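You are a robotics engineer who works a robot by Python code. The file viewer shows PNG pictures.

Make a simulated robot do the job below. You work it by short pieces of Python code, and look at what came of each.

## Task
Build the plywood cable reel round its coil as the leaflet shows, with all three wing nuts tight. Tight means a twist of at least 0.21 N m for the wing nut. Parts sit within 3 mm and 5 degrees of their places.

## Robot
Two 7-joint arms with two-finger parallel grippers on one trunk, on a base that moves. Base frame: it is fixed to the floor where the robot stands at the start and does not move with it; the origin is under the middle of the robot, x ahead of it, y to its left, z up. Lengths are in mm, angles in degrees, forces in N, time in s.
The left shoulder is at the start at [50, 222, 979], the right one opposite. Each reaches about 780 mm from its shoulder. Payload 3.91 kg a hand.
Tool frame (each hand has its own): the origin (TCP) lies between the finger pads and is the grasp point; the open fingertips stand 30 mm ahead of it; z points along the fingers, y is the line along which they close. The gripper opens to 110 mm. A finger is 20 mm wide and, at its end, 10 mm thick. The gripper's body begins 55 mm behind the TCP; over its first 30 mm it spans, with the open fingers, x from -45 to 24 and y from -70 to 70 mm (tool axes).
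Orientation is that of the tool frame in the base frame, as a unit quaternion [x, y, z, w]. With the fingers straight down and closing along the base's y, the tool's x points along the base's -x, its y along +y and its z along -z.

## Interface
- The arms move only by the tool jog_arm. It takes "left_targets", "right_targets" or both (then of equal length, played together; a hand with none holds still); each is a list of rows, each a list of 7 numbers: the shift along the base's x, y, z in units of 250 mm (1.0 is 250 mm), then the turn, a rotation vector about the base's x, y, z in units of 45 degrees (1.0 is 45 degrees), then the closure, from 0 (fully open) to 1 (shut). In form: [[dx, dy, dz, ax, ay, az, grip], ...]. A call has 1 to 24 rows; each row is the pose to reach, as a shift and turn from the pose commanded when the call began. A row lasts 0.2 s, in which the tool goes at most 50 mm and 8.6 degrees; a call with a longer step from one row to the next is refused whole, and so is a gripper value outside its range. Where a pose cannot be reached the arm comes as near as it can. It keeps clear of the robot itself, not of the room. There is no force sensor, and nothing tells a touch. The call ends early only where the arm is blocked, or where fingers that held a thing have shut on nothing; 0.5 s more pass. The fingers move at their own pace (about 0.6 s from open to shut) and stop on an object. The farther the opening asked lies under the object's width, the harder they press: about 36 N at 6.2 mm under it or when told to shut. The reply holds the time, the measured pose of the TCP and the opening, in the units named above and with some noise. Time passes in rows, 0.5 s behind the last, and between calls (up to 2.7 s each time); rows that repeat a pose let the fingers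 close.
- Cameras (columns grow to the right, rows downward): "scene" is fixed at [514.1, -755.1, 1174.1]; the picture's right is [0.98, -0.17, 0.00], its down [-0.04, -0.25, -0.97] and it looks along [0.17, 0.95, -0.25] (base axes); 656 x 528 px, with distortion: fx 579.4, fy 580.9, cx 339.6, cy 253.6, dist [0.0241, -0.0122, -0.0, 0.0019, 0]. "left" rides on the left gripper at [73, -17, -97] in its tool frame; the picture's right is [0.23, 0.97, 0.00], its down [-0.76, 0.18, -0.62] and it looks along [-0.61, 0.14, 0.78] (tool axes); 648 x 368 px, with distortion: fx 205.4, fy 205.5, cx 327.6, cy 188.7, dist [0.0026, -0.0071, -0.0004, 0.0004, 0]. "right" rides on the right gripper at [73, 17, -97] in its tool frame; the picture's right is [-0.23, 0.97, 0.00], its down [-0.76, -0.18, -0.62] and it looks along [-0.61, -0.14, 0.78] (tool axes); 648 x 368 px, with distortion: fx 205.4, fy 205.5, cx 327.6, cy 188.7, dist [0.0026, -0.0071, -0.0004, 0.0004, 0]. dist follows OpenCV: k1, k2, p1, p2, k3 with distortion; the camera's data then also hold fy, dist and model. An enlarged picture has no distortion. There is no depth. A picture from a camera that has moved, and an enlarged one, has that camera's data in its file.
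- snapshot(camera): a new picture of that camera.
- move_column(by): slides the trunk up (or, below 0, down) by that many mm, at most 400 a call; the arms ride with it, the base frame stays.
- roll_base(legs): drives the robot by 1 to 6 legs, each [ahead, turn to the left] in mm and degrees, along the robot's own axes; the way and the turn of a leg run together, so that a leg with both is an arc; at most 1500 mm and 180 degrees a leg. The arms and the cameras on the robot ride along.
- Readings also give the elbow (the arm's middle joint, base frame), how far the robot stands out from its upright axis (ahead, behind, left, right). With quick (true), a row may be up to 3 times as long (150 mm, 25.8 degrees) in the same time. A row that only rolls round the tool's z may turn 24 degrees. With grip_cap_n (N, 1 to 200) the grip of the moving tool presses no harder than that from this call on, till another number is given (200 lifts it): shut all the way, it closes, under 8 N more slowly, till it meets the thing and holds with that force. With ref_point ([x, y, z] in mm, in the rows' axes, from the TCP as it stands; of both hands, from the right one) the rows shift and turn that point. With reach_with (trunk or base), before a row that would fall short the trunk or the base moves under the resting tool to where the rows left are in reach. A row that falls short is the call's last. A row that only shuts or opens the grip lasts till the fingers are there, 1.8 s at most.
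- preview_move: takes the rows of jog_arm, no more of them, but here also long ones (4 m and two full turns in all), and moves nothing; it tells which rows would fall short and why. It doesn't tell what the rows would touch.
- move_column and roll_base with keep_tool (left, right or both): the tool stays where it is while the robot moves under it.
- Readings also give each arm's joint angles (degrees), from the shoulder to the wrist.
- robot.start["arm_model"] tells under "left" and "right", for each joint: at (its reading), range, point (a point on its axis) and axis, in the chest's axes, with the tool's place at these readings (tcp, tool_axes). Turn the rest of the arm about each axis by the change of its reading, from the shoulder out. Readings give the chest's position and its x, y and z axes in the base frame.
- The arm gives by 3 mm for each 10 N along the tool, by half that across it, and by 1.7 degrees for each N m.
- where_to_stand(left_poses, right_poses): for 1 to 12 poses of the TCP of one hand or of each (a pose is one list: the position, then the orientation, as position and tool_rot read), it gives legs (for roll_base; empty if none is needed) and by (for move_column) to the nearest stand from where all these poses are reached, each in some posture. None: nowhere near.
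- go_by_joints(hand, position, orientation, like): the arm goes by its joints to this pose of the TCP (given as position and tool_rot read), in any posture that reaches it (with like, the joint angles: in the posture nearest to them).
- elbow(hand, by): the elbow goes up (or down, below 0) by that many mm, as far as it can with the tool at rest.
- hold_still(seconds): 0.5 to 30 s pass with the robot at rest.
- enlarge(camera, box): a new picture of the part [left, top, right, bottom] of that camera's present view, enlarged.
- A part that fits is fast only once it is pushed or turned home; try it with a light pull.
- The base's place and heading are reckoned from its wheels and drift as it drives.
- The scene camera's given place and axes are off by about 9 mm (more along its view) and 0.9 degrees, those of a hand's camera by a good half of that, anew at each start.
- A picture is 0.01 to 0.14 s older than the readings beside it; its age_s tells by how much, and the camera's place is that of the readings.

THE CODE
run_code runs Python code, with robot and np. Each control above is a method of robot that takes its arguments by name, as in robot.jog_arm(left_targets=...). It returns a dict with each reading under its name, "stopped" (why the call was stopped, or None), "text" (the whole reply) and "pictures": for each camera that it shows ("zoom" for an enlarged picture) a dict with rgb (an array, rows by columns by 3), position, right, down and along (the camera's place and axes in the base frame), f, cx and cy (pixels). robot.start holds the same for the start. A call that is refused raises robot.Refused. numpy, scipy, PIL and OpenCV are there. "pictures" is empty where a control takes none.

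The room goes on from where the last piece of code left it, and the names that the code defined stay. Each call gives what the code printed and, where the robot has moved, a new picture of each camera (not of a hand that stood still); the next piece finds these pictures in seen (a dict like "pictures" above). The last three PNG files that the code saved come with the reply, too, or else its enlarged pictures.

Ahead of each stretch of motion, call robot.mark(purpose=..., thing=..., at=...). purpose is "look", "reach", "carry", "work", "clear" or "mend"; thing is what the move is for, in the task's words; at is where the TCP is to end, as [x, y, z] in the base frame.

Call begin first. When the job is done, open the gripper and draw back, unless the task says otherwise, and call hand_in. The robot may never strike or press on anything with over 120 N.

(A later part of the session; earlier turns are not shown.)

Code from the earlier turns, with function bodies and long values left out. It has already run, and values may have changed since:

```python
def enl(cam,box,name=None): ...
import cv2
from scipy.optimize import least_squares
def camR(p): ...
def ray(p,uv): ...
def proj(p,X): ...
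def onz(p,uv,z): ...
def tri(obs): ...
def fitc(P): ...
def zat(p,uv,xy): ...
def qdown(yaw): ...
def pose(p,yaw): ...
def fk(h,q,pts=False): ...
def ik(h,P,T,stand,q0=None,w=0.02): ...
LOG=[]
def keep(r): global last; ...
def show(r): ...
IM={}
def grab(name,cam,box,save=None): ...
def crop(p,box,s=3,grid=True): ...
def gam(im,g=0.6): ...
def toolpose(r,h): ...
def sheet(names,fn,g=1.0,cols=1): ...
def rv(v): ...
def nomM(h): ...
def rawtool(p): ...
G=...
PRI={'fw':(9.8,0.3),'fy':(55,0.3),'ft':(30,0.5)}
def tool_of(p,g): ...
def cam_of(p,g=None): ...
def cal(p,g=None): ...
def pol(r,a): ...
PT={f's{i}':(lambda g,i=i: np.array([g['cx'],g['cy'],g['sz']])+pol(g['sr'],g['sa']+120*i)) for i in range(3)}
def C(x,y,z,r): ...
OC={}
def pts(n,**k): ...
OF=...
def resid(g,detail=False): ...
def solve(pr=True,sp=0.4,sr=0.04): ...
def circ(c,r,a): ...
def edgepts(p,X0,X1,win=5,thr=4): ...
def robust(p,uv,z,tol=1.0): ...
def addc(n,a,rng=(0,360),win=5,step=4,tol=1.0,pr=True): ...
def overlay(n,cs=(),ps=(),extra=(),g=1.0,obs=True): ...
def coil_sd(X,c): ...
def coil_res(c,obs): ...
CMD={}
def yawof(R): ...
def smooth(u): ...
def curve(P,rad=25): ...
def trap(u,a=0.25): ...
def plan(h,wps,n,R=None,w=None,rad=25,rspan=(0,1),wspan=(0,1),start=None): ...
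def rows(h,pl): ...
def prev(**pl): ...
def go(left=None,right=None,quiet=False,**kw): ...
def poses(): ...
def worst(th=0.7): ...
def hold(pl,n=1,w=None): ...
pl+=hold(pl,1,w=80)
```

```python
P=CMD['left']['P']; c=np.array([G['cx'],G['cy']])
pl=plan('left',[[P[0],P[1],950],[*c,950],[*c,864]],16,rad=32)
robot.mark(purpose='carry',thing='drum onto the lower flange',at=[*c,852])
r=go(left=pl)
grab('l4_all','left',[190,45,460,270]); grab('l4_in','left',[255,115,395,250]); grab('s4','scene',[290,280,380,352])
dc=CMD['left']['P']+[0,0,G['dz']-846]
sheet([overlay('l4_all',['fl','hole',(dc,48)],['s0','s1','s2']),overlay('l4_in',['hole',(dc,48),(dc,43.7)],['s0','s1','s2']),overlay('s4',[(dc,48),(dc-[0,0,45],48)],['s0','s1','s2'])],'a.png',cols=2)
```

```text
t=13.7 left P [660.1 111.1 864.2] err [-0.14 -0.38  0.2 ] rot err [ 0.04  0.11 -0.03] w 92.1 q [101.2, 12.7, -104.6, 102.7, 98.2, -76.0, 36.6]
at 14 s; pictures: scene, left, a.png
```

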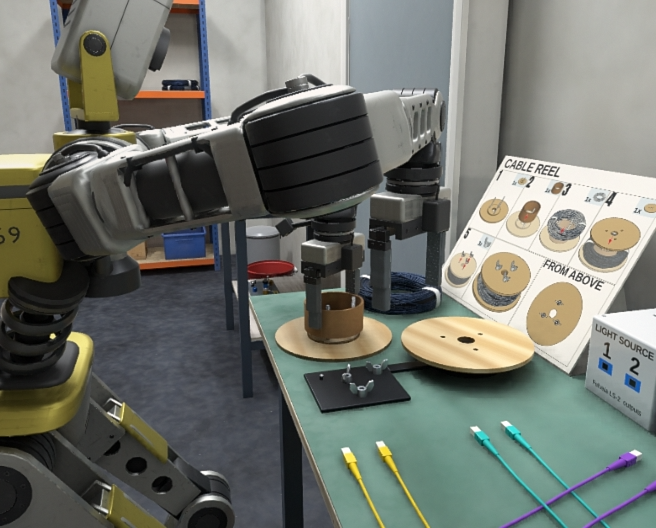

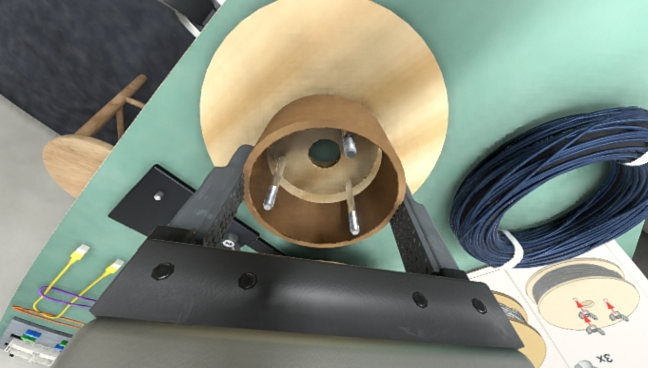

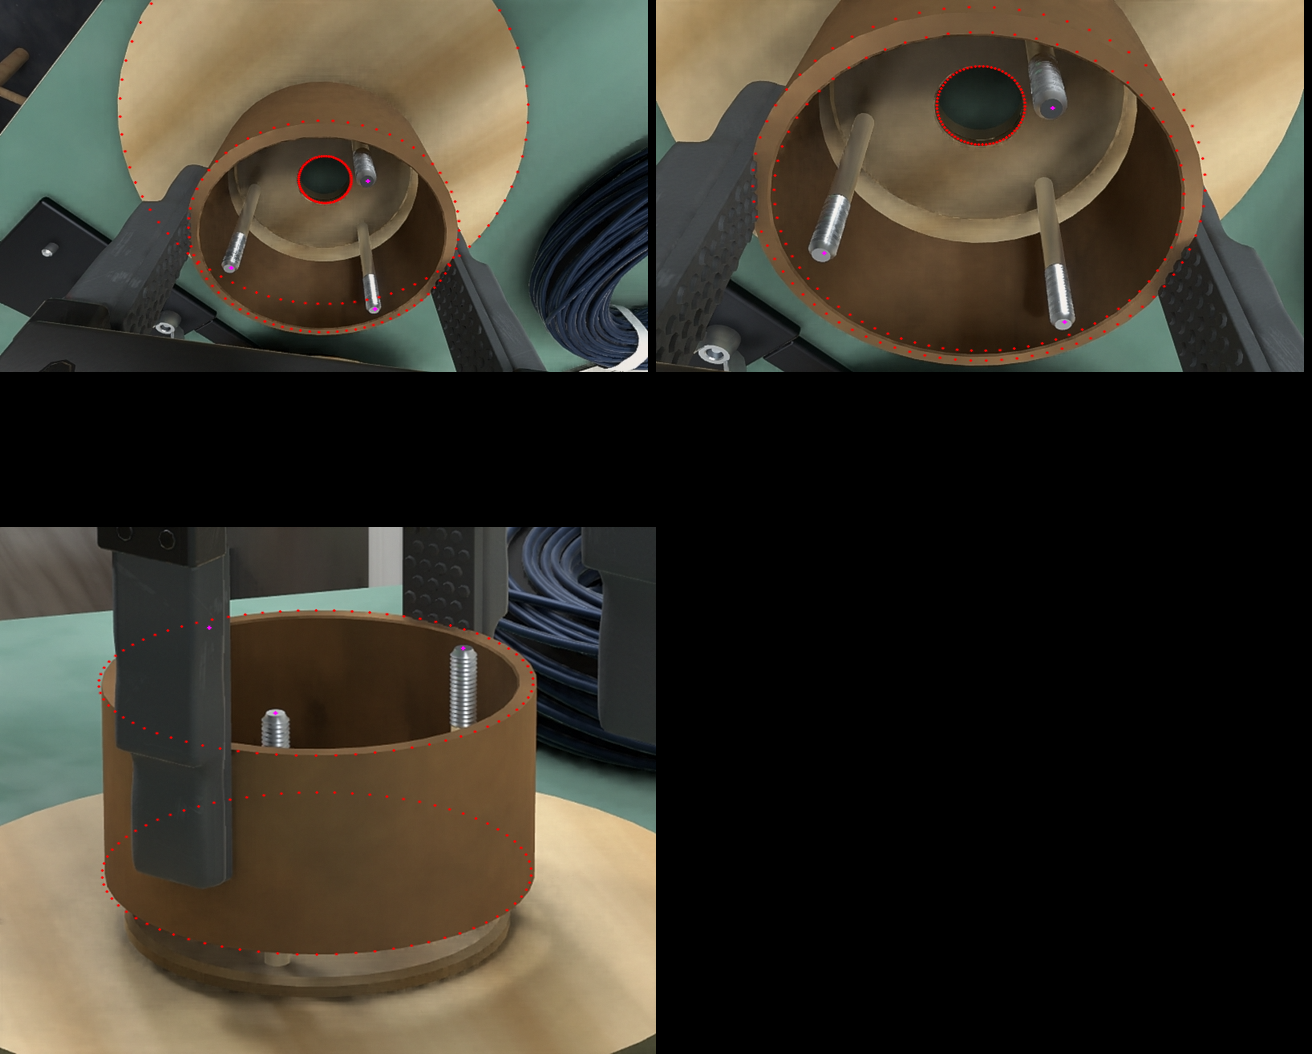

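```python
pts('l4_in',s2=(165.5,255),s1=(394.5,108.5),s0=(407.5,323.5))
addc('l4_all','fl',(-160,-100),5); addc('l4_in','hole',(0,360),4)
grab('l4_coil','left',[440,100,648,275])
solve(pr=False,sp=.5,sr=.1); print({k:round(G[k],2) for k in ('cx','cy','fz','sa')})
P=CMD['left']['P']
pl=plan('left',[[P[0]-.3,P[1]+.1,849.5]],4)
r=go(left=pl)
grab('s5','scene',[290,280,380,352]); grab('l5_in','left',[255,115,395,250])
c3=np.array([G['cx'],G['cy'],G['fz']])
sheet([overlay('s5',[(c3+[0,0,45],48),(c3,48)],['s0','s1','s2']),overlay('l5_in',[(c3+[0,0,45],48)],['s0','s1','s2'],g=.7)],'a.png',cols=2)
```

```text
l4_all fl 15 12 [661.   111.35] 96.47 0.05
l4_in hole 90 87 [660.17 110.92] 13.0 0.07
cost 63.6 1711
{'cx': np.float64(660.07), 'cy': np.float64(111.47), 'fz': np.float64(804.18), 'sa': np.float64(5.34)}
t=14.9 left P [660.1 110.9 850.9] err [ 0.16 -0.68  1.4 ] rot err [ 0.06 -0.15 -0.03] w 92.1 q [99.9, 12.5, -105.5, 102.5, 96.7, -75.0, 36.8]
at 15 s; pictures: scene, left, a.png
```

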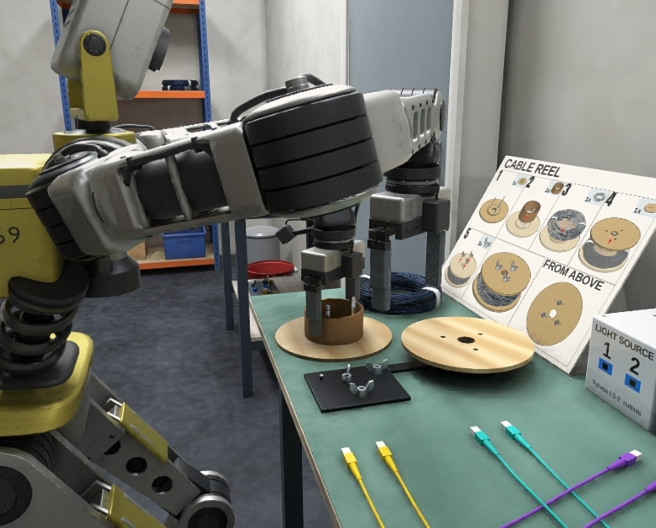

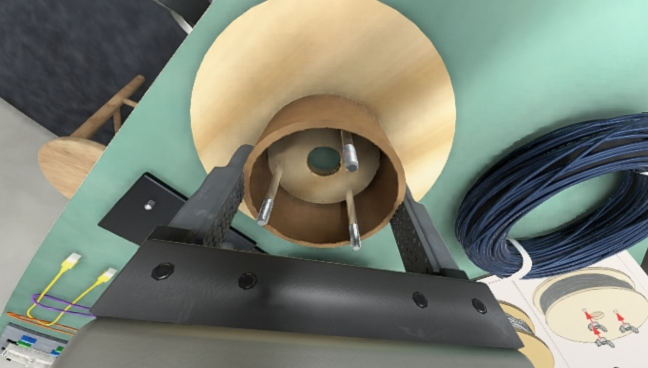

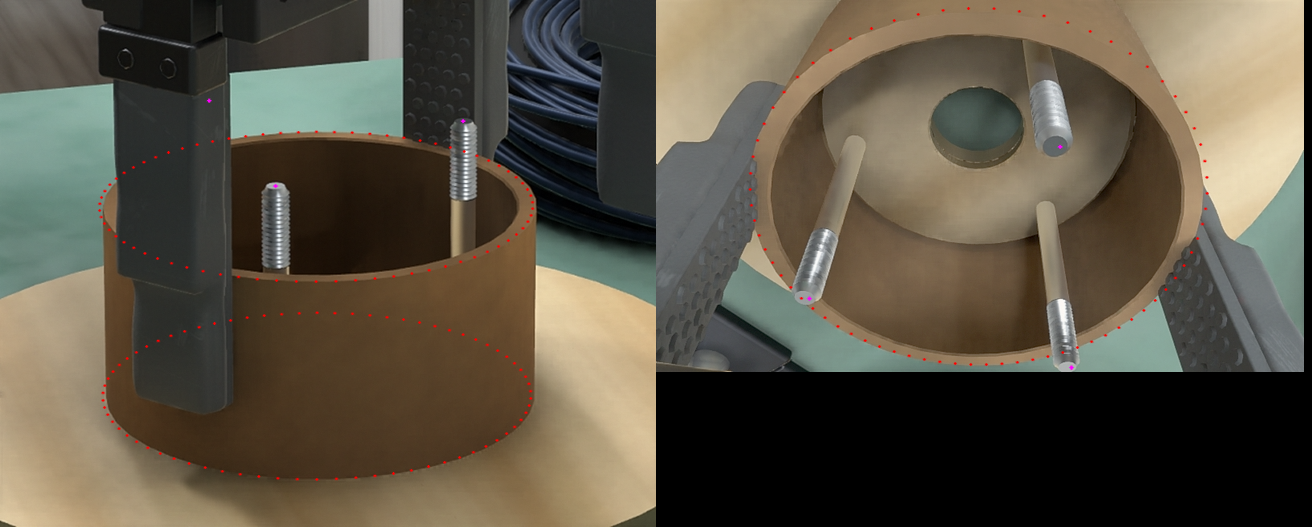

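```python
q=cal('l1_coil'); q2=cal('s_coil')
cobs=[ray(q,u) for u in [(143,185),(506,195),(325,31),(340,343),(222,190),(434,195),(325,121),(335,265),(250,139),(405,147)]]+[ray(q2,u) for u in [(55,265),(599,265),(290,139),(330,396),(330,268),(330,248)]]
s=least_squares(lambda c:coil_res(np.r_[c,G['zt']],cobs),[812,266,70,18,19,2.5]); print(s.x); COIL=s.x
kx,ky=COIL[:2]; P=CMD['left']['P']
robot.mark(purpose='clear',thing='drum',at=[P[0],P[1],915])
r=go(left=hold(CMD['left'],1,w=110))
pl=plan('left',[[P[0],P[1],925],[kx,ky+101,885]],13,R=-90,w=60,rad=30,rspan=(.25,1),wspan=(.45,.9))
pr=hold(CMD['right'],3)+plan('right',[[kx,ky-101,885]],10,R=-90,w=60,wspan=(.3,.9))
print([round(np.linalg.norm(a['P'][:2]-b['P'][:2])) for a,b in zip(pl,pr)])
t=prev(left=pl,right=pr); print(t)
if t.startswith('every row'):
    robot.mark(purpose='reach',thing='coil, with both hands',at=[kx,ky-88,834])
    r=go(left=pl,right=pr,grip_cap_n=200)
```

```text
[810.25 266.04  69.76  17.17  17.54   3.54]
t=15.5 left P [660.7 110.8 849.2] err [ 0.76 -0.78 -0.3 ] rot err [-0.04 -0.11 -0.03] w 110.1 q [99.7, 12.4, -105.7, 102.5, 96.5, -74.9, 36.9]
[215, 215, 215, 222, 232, 236, 235, 231, 224, 216, 209, 204, 202]
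every row is in reach
t=18.7 left P [811.3 365.6 884.4] err [ 1.05 -1.44 -0.6 ] rot err [-0.08  0.08  0.  ] w 60.1 q [97.6, 35.3, -102.1, 71.8, 98.5, -84.7, -60.5]
t=18.7 right P [808.8 165.9 886.4] err [-1.45  0.86  1.4 ] rot err [-0.16 -0.16 -0.08] w 59.8 q [97.7, -1.6, -103.3, 55.0, -76.1, 83.4, -29.0]
at 19 s; pictures: scene, right, left
```

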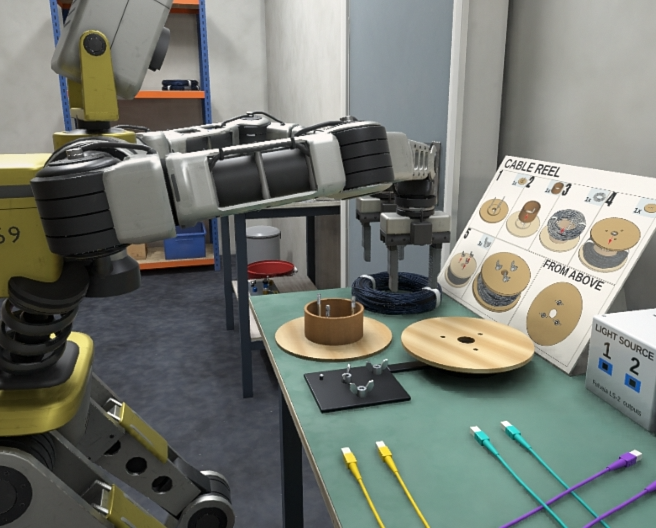

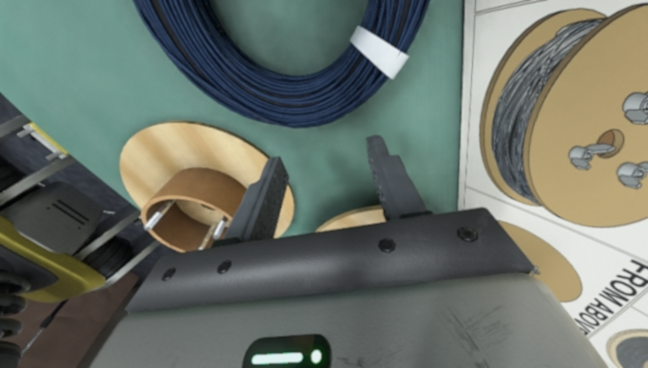

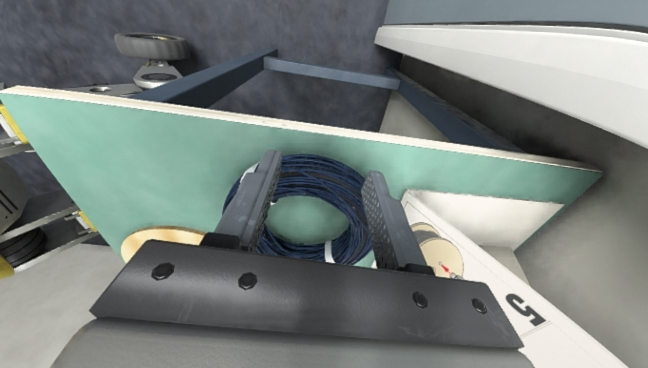

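```python
grab('r6_coil','right',[130,0,440,176]); grab('l6_coil','left',[215,140,415,270]); grab('r6_reel','right',[115,118,300,255])
grab('rf_c','right',[222,140,330,201]); grab('rf_d','right',[325,120,433,181]); grab('lf_c','left',[222,135,330,196]); grab('lf_d','left',[320,155,428,216])
def coilov(n,c=None,z0=None,g=.7):
    c=COIL if c is None else c; z0=G['zt'] if z0 is None else z0
    p=cal(n); im=gam(p['rgb'],g).copy(); m=np.zeros(im.shape[:2],np.uint8)
    t=np.linspace(0,2*np.pi,60); r=c[2]+c[3]*np.sign(np.cos(t))*np.abs(np.cos(t))**(2/c[5]); h=z0+c[4]+c[4]*np.sign(np.sin(t))*np.abs(np.sin(t))**(2/c[5])
    for a in np.radians(np.arange(0,360,3)):
        X=np.vstack([np.c_[c[0]+r*np.cos(b),c[1]+r*np.sin(b),h] for b in (a,a+np.radians(3))])
        cv2.fillConvexPoly(m,cv2.convexHull(np.round(proj(p,X)).astype(np.int32)),1)
    im[cv2.morphologyEx(m,cv2.MORPH_GRADIENT,np.ones((2,2),np.uint8))>0]=(255,0,0); return im
sheet([coilov('r6_coil'),coilov('l6_coil'),overlay('r6_reel',['fl',(c3+[0,0,45],48)],['s0','s1','s2'])],'a.png',cols=2)
def fov(n):
    p=IM[n]; P,T=tool_of(p,G); w=LOG[p['pose']][p['cam']+'_width']
    X=[P+T@np.array([sx*G['fw'],sy*(G['fy']-55+w/2),G['ft']]) for sy in(-1,1) for sx in (1,-1)]
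    print(n,proj(cal(n),X).round(1).tolist()); return overlay(n,[],X,g=.6)
sheet([fov(n) for n in ('rf_c','rf_d','lf_c','lf_d')],'b.png',cols=2)
print(IM['r6_coil']['dP'],IM['l6_coil']['dP'],last['chest position'])
```

```text
rf_c [[348.9, 96.9], [406.6, 229.1], [861.6, -12.8], [881.1, 136.3]]
rf_d [[-269.9, 216.8], [-212.1, 349.1], [243.7, 106.8], [263.2, 256.2]]
lf_c [[361.8, 102.5], [345.3, 248.2], [888.2, 209.9], [832.2, 338.9]]
lf_d [[-226.2, -17.4], [-242.7, 128.3], [300.2, 90.0], [244.2, 219.0]]
[ 1.04 -0.46 -0.51] [-0.84 -0.09  0.55] [290.1, 83.2, 1068.6]
at 19 s; pictures: a.png, b.png
```

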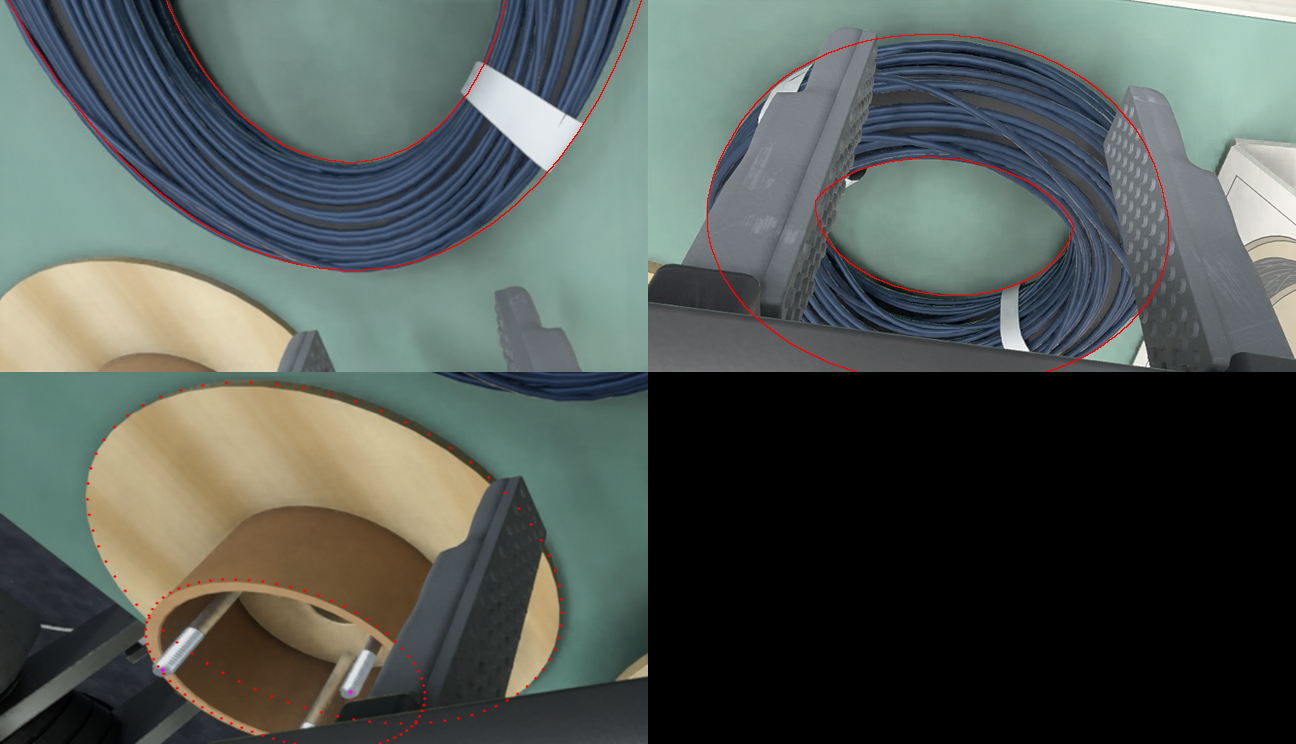

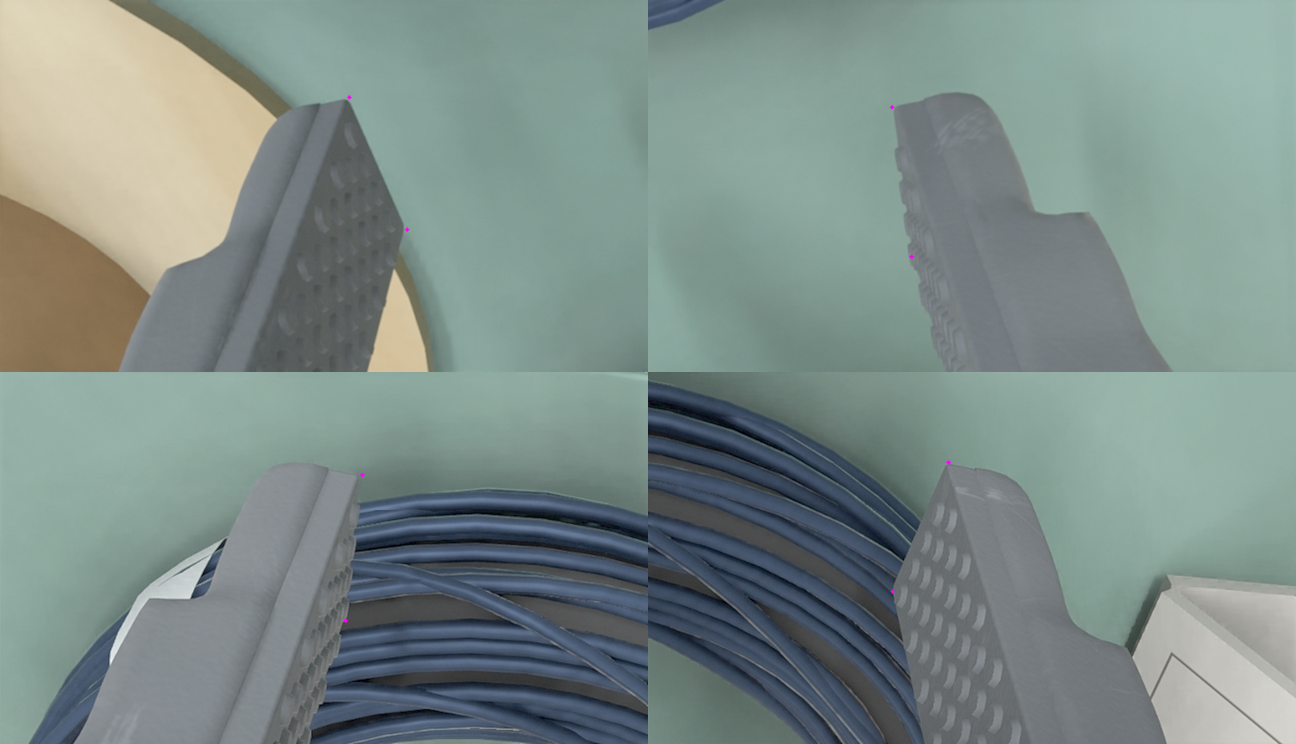

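```python
OF.update({('rf_c',1,-1):(348,98),('rf_c',-1,-1):(404,230),('rf_d',1,1):(245,107),('lf_c',1,-1):(361.5,103),('lf_d',1,1):(299,90),('lf_d',-1,1):(244,219)})
pts('r6_reel',s1=(160,299),s0=(347.5,320))
addc('r6_reel','fl',(60,170),5)
solve(pr=False,sp=.5,sr=.1)
kx,ky=809.3,265.0
OFF={'left':np.array([.5,-1.1,-.3]),'right':np.array([-.7,.6,1.1])}
zc=G['zt']+36
def cp(h,c,d,z): return np.array([c[0],c[1]+(d if h=='left' else -d),z])-OFF[h]
pl={}
for h in ('left','right'):
    a=plan(h,[cp(h,(kx,ky),98,zc)],5); pl[h]=a+plan(h,[cp(h,(kx,ky),87.5,zc)],4,start=a[-1])
print(prev(**pl))
r=go(**pl)
print('half gap',(r['left_position'][1]-r['right_position'][1])/2)
grab('s7','scene',[342,250,452,335]); grab('r7','right',[190,60,460,215]); grab('l7','left',[215,110,425,260])
sheet(['s7','r7','l7'],'a.png',g=.7,cols=2)
```

```text
r6_reel fl 28 28 [658.45 110.31] 95.21 0.07
cost 72.7 1761
every row is in reach
t=20.7 left P [809.3 356.8 835.2] err [0.5  3.2  0.14] rot err [ 0.08 -0.08  0.49] w 60.0 q [92.3, 34.3, -102.5, 72.1, 95.2, -80.0, -58.4]
t=20.7 right P [809.1 174.7 835.1] err [-0.9  -2.2   1.44] rot err [-0.32 -0.16  0.08] w 60.1 q [92.2, -4.2, -105.5, 51.7, -78.7, 79.4, -29.6]
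half gap 91.05000000000001
at 21 s; pictures: scene, right, left, a.png
```

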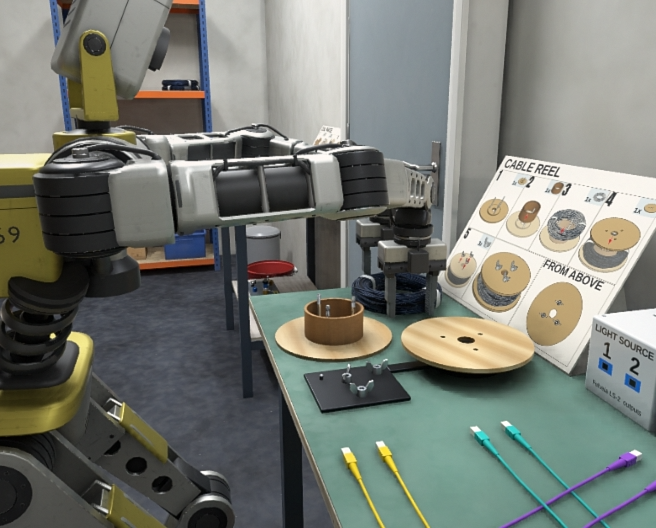

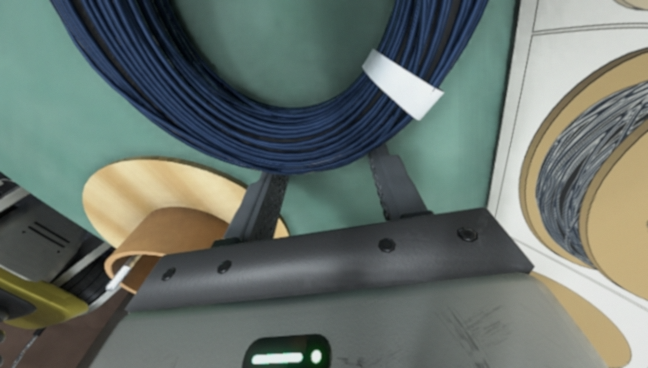

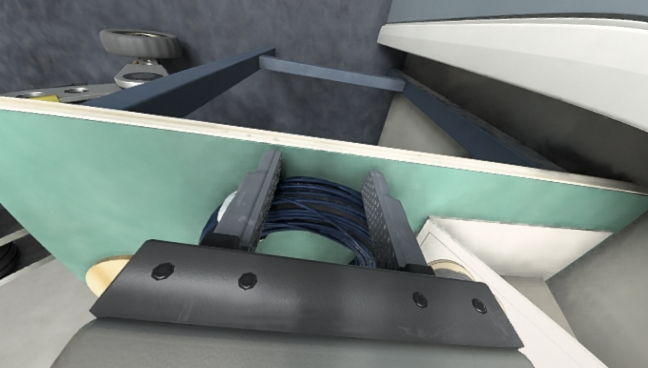

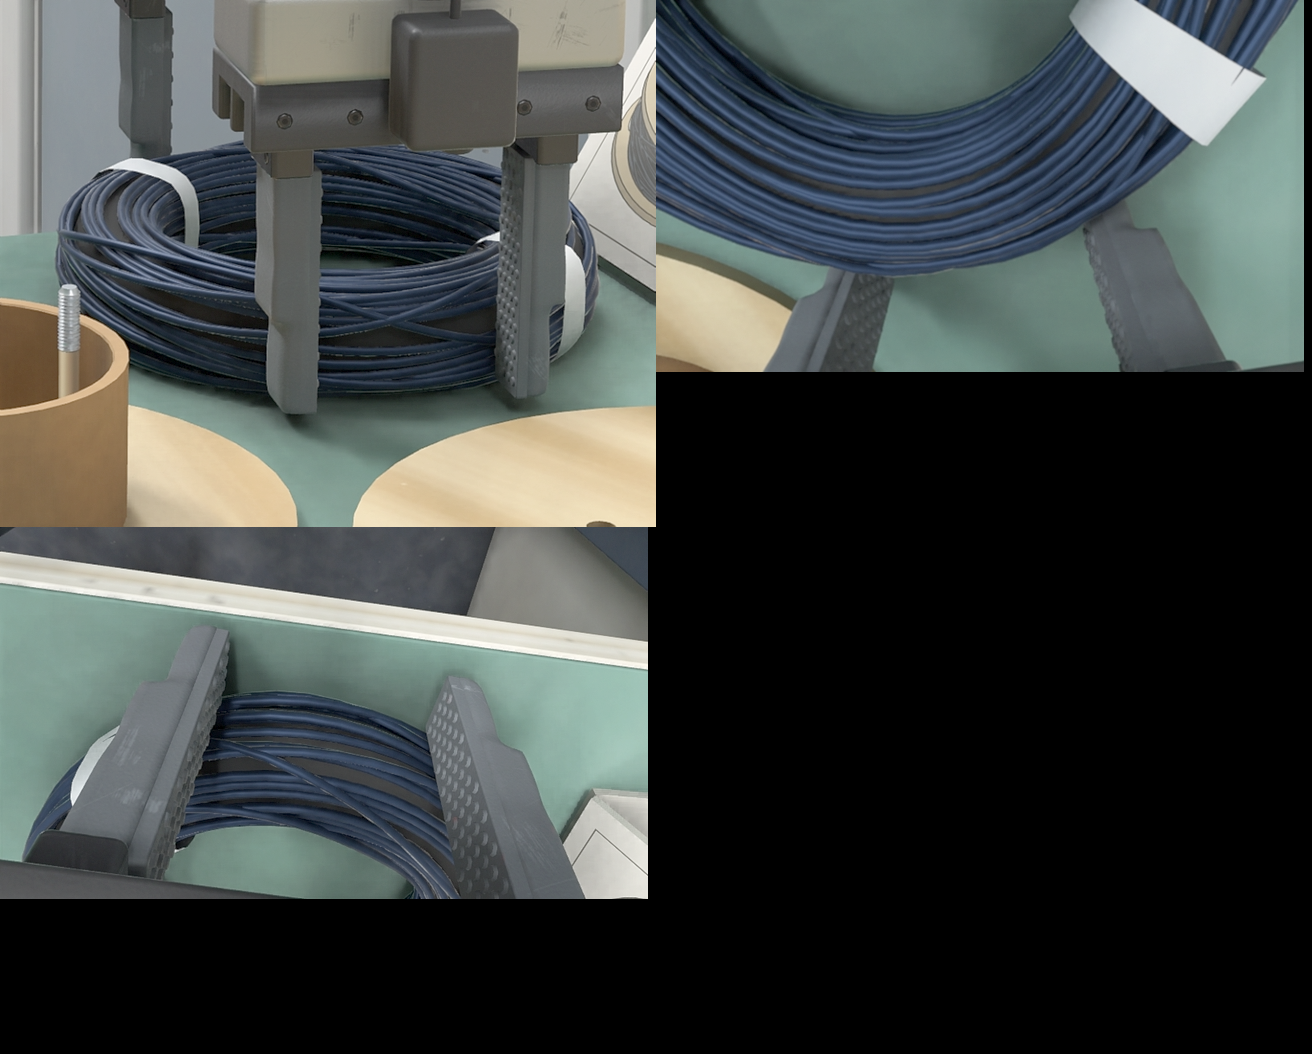

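```python
robot.mark(purpose='carry',thing='coil over the drum',at=[G['cx'],G['cy']-88,zc+6])
pl={h:plan(h,[cp(h,(kx,ky),87,zc+25)],5) for h in ('left','right')}
r=go(**pl)
print('half gap',(r['left_position'][1]-r['right_position'][1])/2)
grab('s8','scene',[342,240,452,325]); grab('r8','right',[190,60,460,215]); grab('l8','left',[215,110,425,260])
cc=np.r_[kx,ky,COIL[2:]]
sheet([coilov(n,cc,G['zt']+25) for n in ['s8','r8','l8']],'a.png',cols=2)
```

```text
t=22.2 left P [809.1 357.2 858.6] err [ 0.3   4.1  -1.46] rot err [0.16 0.16 0.65] w 60.3 q [96.0, 34.2, -103.9, 72.5, 97.9, -81.8, -58.2]
t=22.2 right P [810.  173.4 858. ] err [ 0.   -4.   -0.66] rot err [-0.57 -0.08  0.32] w 60.3 q [94.8, -3.8, -104.2, 52.5, -77.6, 81.9, -29.5]
half gap 91.89999999999999
at 22 s; pictures: scene, right, left, a.png
```

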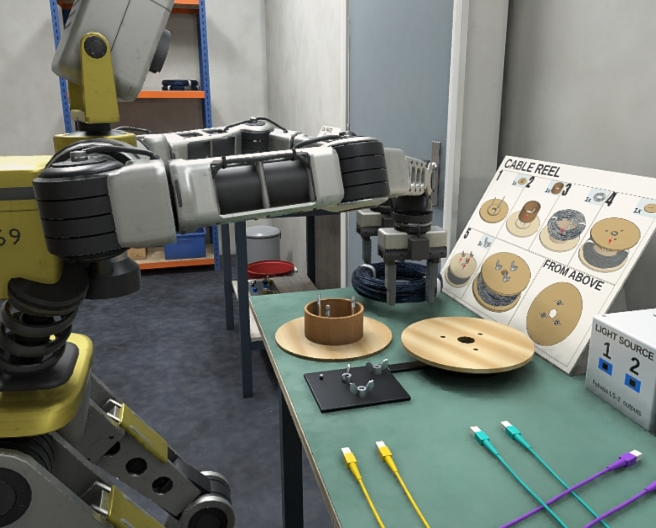

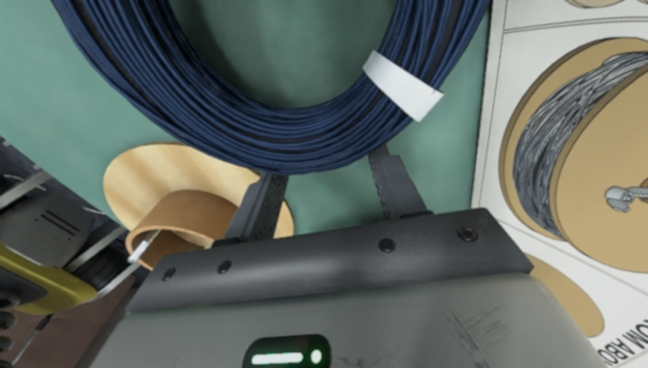

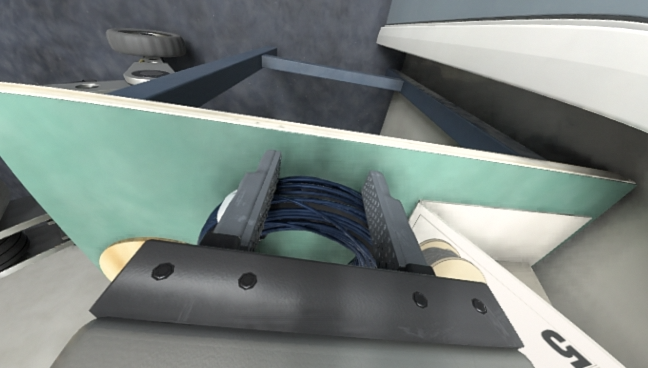

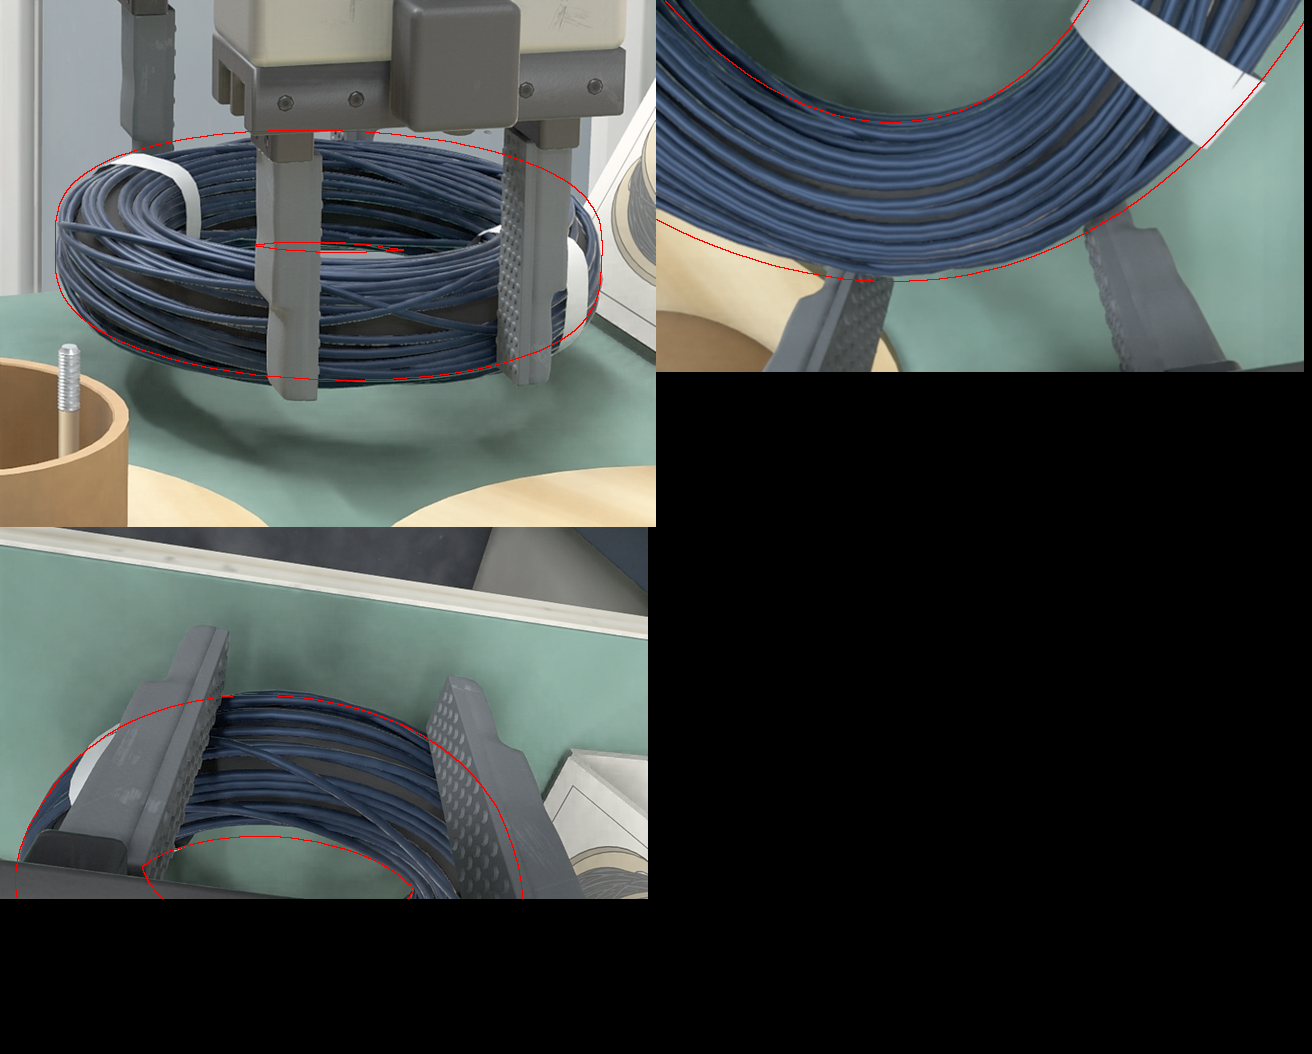

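```python
c=np.array([G['cx'],G['cy']]); print(c)
pl={h:plan(h,[cp(h,(kx,ky),87,zc+95),cp(h,c,87,zc+95),cp(h,c,87,zc+60)],18,rad=30) for h in ('left','right')}
t=prev(**pl); print(t)
if t.startswith('every row'):
    r=go(**pl)
    print('half gap',(r['left_position'][1]-r['right_position'][1])/2, 'mid',(np.array(r['left_position'])+r['right_position'])/2)
    grab('s9','scene',[268,265,398,365]); grab('r9','right',[150,0,460,176]); grab('l9','left',[215,130,425,280])
    cc=np.r_[c,COIL[2:]]
    sheet([coilov(n,cc,G['zt']+57.5) for n in ['s9','r9','l9']]+[overlay('r9',[(np.r_[c,G['fz']+45],48)],['s0','s1','s2'])],'a.png',cols=2)
```

```text
[659.53 111.59]
every row is in reach
t=26.2 left P [660.8 203.9 893.6] err [ 1.77  4.21 -1.46] rot err [0.32 0.16 0.81] w 60.6 q [102.7, 30.7, -101.4, 112.0, 98.5, -81.8, -15.6]
t=26.2 right P [659.8  22.9 894.2] err [-0.43 -1.09  0.54] rot err [-0.65 -0.    0.4 ] w 60.3 q [106.6, 34.3, -105.3, 118.1, -80.6, 79.2, -3.3]
half gap 90.5 mid [660.3 113.4 893.9]
at 26 s; pictures: scene, right, left, a.png
```

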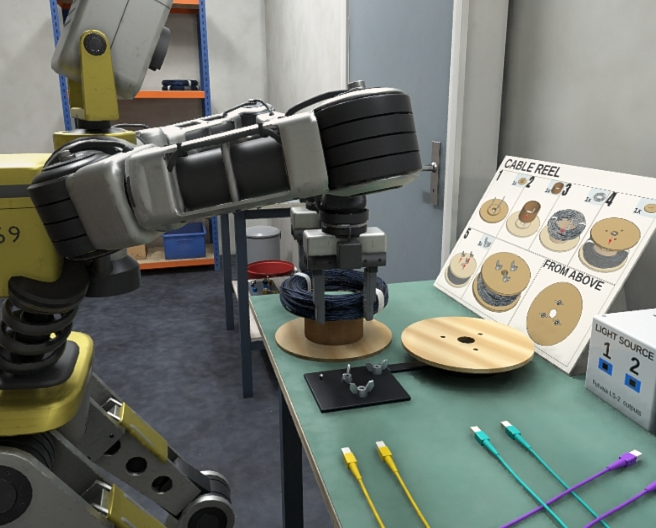

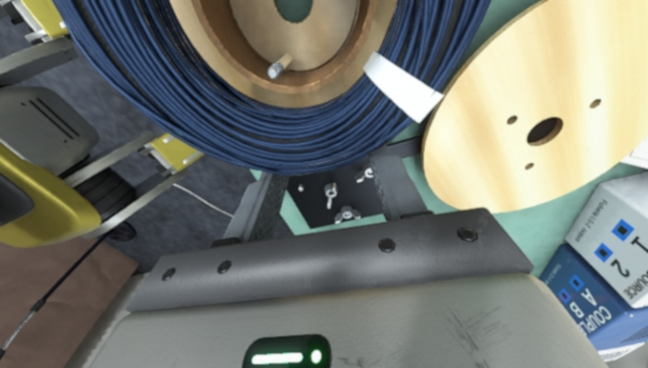

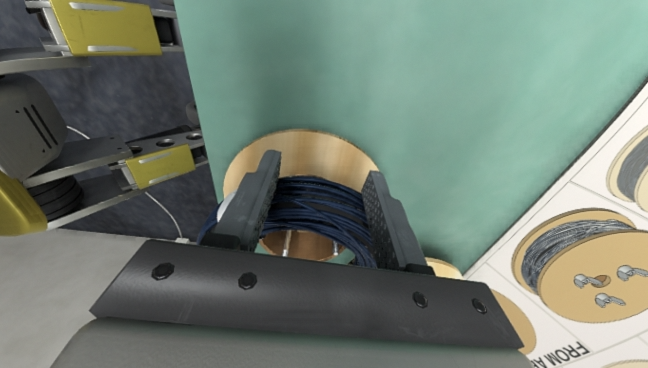

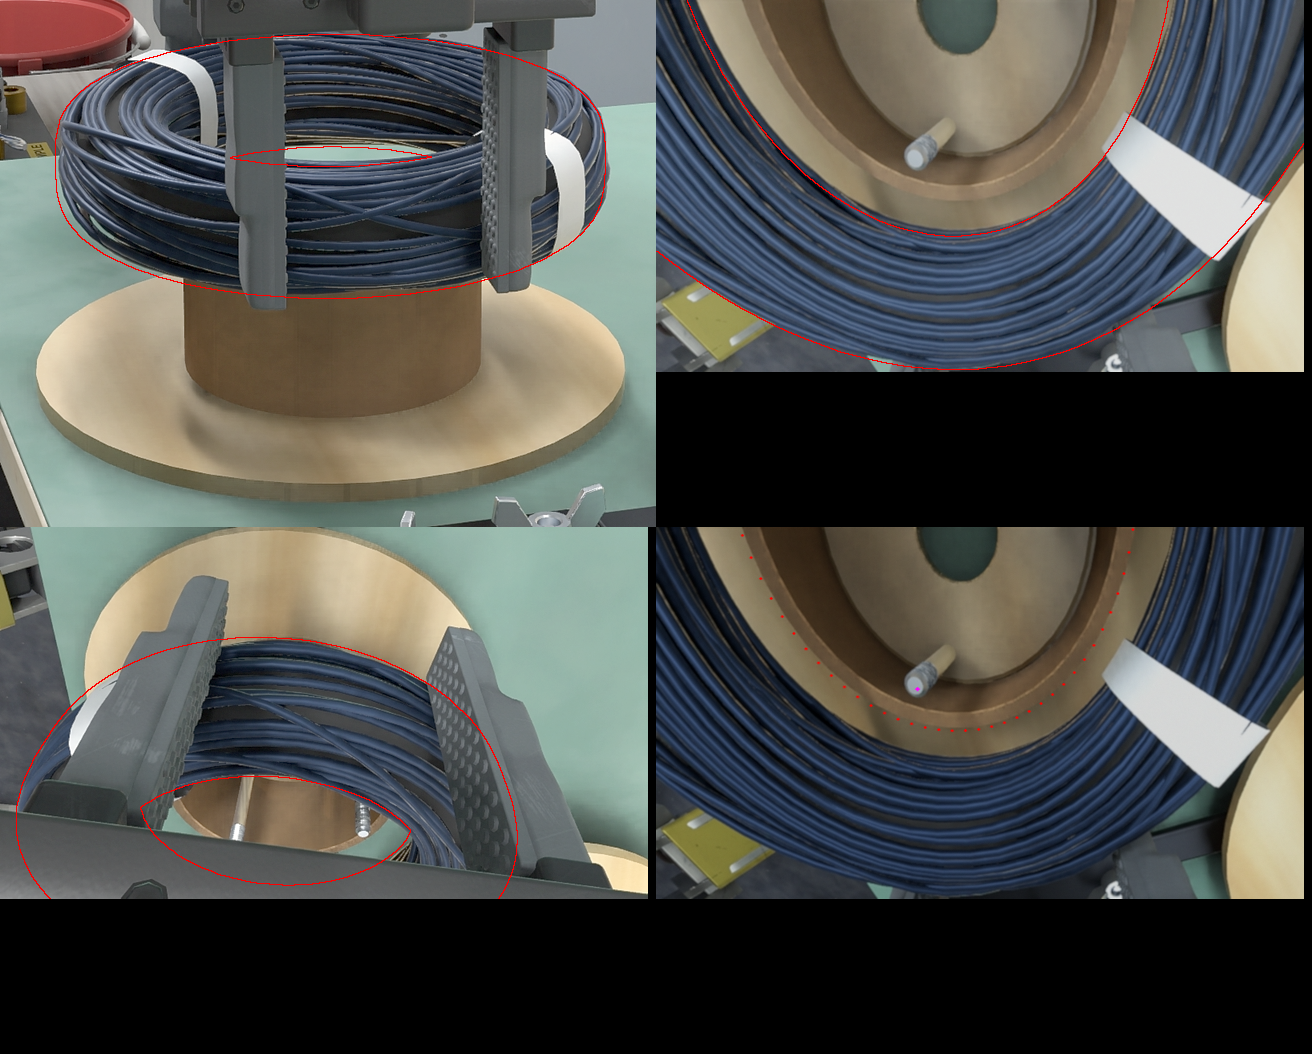

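```python
grab('r9_holes','right',[495,90,615,178])
c2=c+[-.8,-.8]
pl={h:plan(h,[cp(h,c2,87,zc+52),cp(h,c2,87,zc+6)],8) for h in ('left','right')}
r=go(**pl)
if not r['stopped']:
    robot.mark(purpose='clear',thing='coil',at=list(cp('right',c2,103,zc+8)))
    pl={h:plan(h,[cp(h,c2,103,zc+8)],4) for h in ('left','right')}
    r=go(**pl)
grab('s10','scene',[268,275,398,375]); grab('r10','right',[150,0,460,176]); grab('l10','left',[215,130,425,280])
sheet([coilov(n,cc,G['fz']) for n in ['s10','r10','l10']]+[overlay('r9_holes',['thole'],['h0','h1','h2'])],'a.png',cols=2)
```

```text
t=28.1 left P [659.7 202.6 842.8] err [1.47 3.71 1.74] rot err [0.24 0.08 0.81] w 60.3 q [96.8, 29.8, -105.1, 111.8, 91.2, -77.3, -14.1]
t=28.1 right P [655.9  21.2 841.2] err [-3.53 -1.99  1.54] rot err [-0.57 -0.08  0.4 ] w 60.3 q [101.4, 33.1, -110.5, 118.2, -88.2, 73.6, -1.3]
t=29.1 left P [659.9 214.5 843.1] err [ 1.67 -0.39  0.04] rot err [-0.16  0.    0.  ] w 60.1 q [98.0, 32.3, -106.2, 112.9, 91.9, -76.4, -16.6]
t=29.1 right P [659.4   7.8 844.1] err [-0.03  0.61  2.44] rot err [-0.08 -0.24 -0.08] w 59.7 q [101.9, 36.3, -110.7, 119.6, -88.5, 73.5, -2.6]
at 29 s; pictures: scene, right, left, a.png
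```

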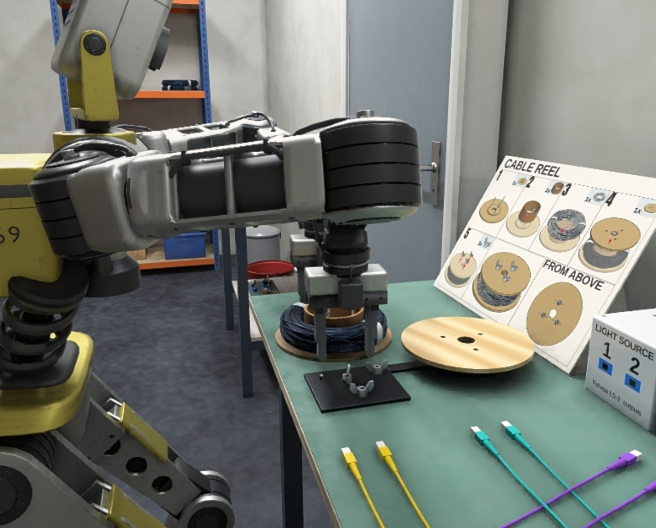

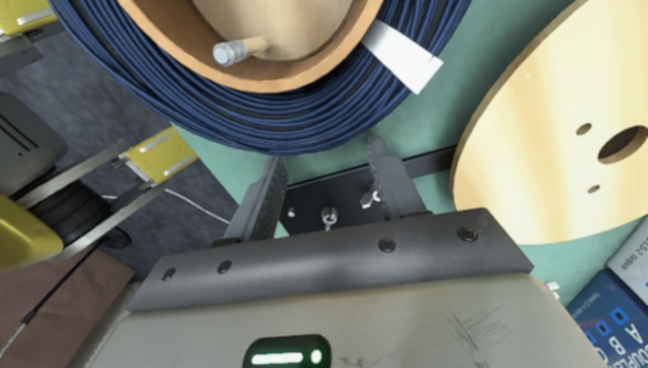

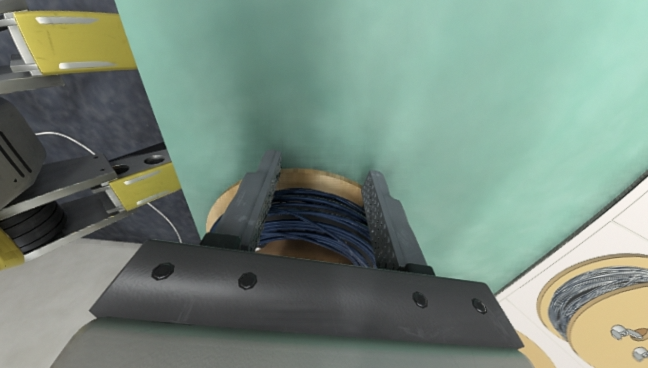

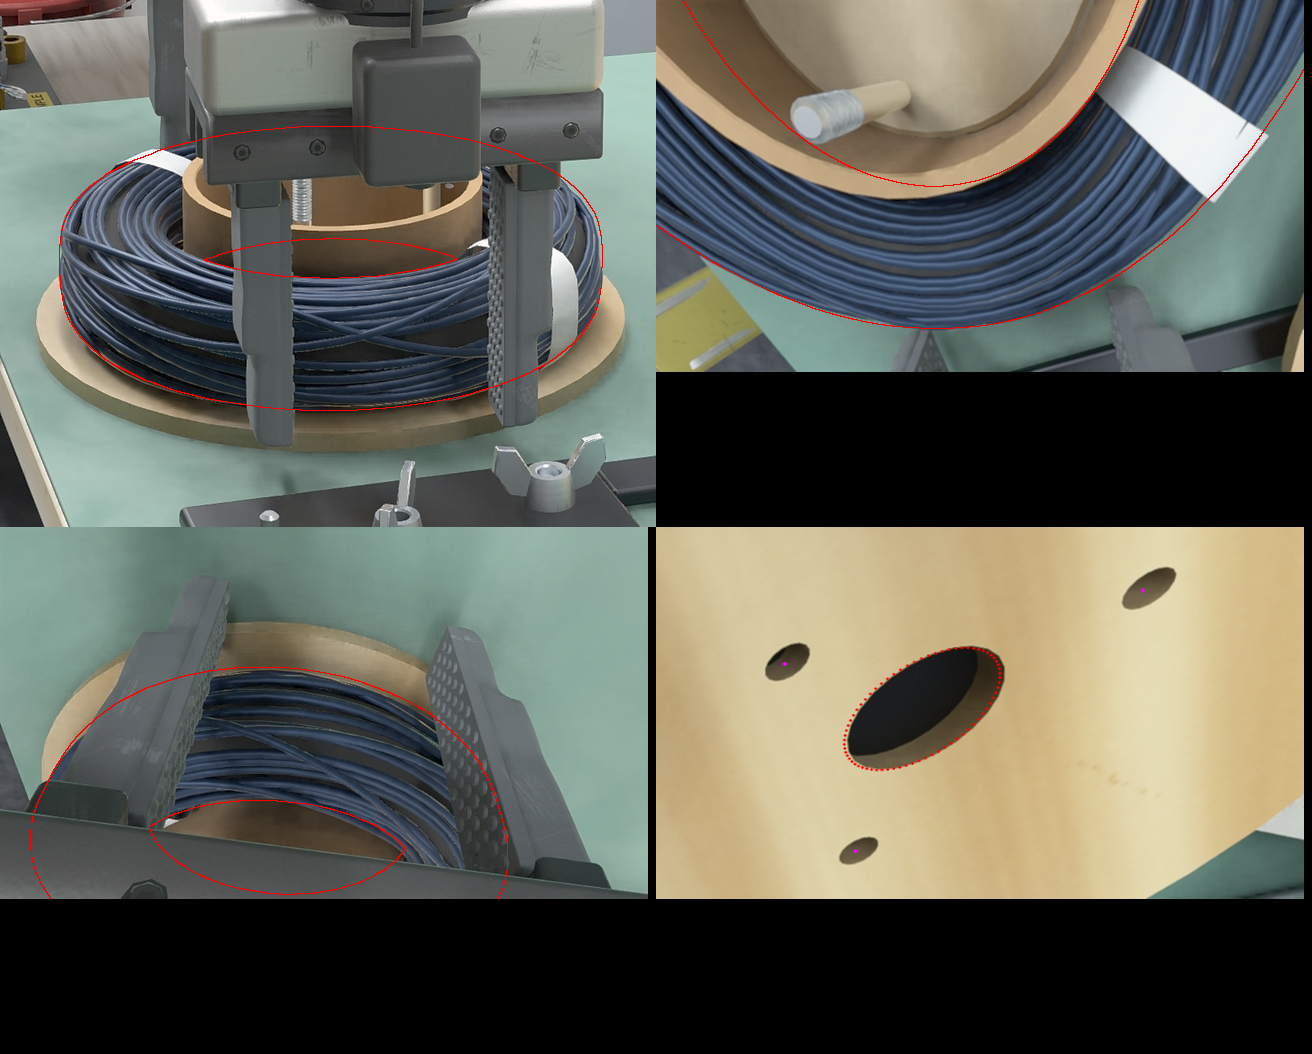

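```python
pts('r9_holes',h1=(131.5,134.5),h0=(493,60.5),h2=(202.5,323)); addc('r9_holes','thole',(0,360),6)
pts('r9',s2=(259,158.5))
solve(sp=.6,sr=.1); poses(); worst(1)
q=cal('r2_holes')
for i in range(3):
    X=PT[f'h{i}'](G); a=np.arange(0,360,10.); uv=edgepts(q,circ(X,3.6,a),circ(X,3.6,a+.1),4); print(robust(q,uv,X[2])[1:])
def tooly(yaw): return pol(1,yaw+90)
def toolx(yaw): return pol(1,yaw+180)
tc=np.array([G['tx'],G['ty'],G['tz']]); W0=95.; yaw1=-75.
pg=tc-tooly(yaw1)*(5+W0/2)+[0,0,30+12]
OFF['right']=np.array([-.7,.6,1.3])
P=CMD['right']['P']; Pl=CMD['left']['P']
pr=plan('right',[[P[0],P[1]-8,905],[pg[0],pg[1],905],pg-OFF['right']],11,R=yaw1,w=W0,rad=30,rspan=(.3,.9),wspan=(.35,.8))
pl=plan('left',[[Pl[0],Pl[1]+30,900],[680,320,960]],11,R=-25,rad=40,rspan=(.1,1))
t=prev(left=pl,right=pr); print(t)
if t.startswith('every row'):
    robot.mark(purpose='reach',thing='top flange',at=list(pg-[0,0,17]))
    r=go(left=pl,right=pr)
```

```text
r9_holes thole 90 90 [836.4 -12.7] 12.9 0.03
cost 74.3 1865
zt=798.70±0.70, cx=659.56±0.30, cy=111.64±0.29, fr=94.97±0.05, fz=804.72±0.70, sr=34.01±0.03, sa=5.34±0.12, sz=865.54±0.69, hr=12.85±0.02, bz=808.31±0.70, dx=628.80±0.39, dy=283.84±0.31, dro=47.90±0.05, dri=43.61±0.05, dz=843.58±0.70, tx=835.76±0.34, ty=-12.75±0.39, tz=832.72±0.70, ta=30.25±0.12, nz=813.62±0.70, n0x=695.23±0.35, n0y=-35.63±0.35, n1x=660.44±0.38, n1y=-94.08±0.36, n2x=648.61±0.36, n2y=-54.32±0.35, px=615.60±0.36, py=-42.68±0.37, pz=811.26±0.71, fw=9.91±0.07, fy=55.57±0.15, ft=29.96±0.50, thr=3.70±200.00, tz2=826.64±0.71, left0=6.39±0.32, left1=-0.16±0.27, left2=5.92±0.64, left3=-0.24±0.08, left4=0.30±0.09, left5=-0.31±0.08, right0=0.65±0.31, right1=3.31±0.22, right2=-0.94±0.65, right3=0.44±0.06, right4=-0.42±0.08, right5=0.32±0.07, scene0=-6.13±1.19, scene1=-3.66±0.65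, scene2=-1.05±0.85, scene3=-0.30±0.02, scene4=0.09±0.04, scene5=-0.50±0.07
left@1_ [-0.25 -0.33 -0.59 -0.08 -0.    0.01]
left@2_ [-0.53  0.01  0.37 -0.   -0.01 -0.  ]
left@4_ [ 0.07  0.11 -0.6   0.06 -0.04 -0.01]
right@10_ [ 0.19 -0.6  -0.41 -0.02  0.05  0.04]
right@1_ [-0.44  0.22  0.47 -0.01  0.02 -0.01]
right@2_ [ 0.08 -0.06  0.19 -0.02 -0.07 -0.08]
right@7_ [ 1.14  0.67  0.52  0.04 -0.06 -0.03]
('r6_reel', 's0', array([-0.17,  1.27]))
('rf_a', (-1, -1), array([0.31, 1.69]))
('rf_b', (1, 1), array([-1.3 ,  1.45]))
('rf_b', (-1, 1), array([ 0.21, -2.3 ]))
('rf_c', (-1, -1), array([ 1.58, -0.51]))
('lf_d', (1, 1), array([1.34, 0.34]))
(array([865.18,   4.37]), np.float64(3.6165558037514436), np.float64(0.02564825829394511))
(array([806.23,   4.1 ]), np.float64(3.6345599583830075), np.float64(0.0173082518907042))
(array([835.87, -46.78]), np.float64(3.5965804671683665), np.float64(0.018585458440585546))
every row is in reach
t=31.7 left P [680.  320.8 960.6] err [0.  0.8 0.6] rot err [-0.14 -0.09  0.18] w 60.1 q [112.6, 48.5, -102.5, 109.0, 105.5, -89.6, 28.1]
t=31.7 right P [786.2 -28.  874.1] err [ 0.45 -1.06  0.68] rot err [ 0.09 -0.07  0.37] w 94.7 q [101.0, 35.9, -106.4, 92.3, -81.4, 79.7, -45.0]
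at 32 s; pictures: scene, right, left
```

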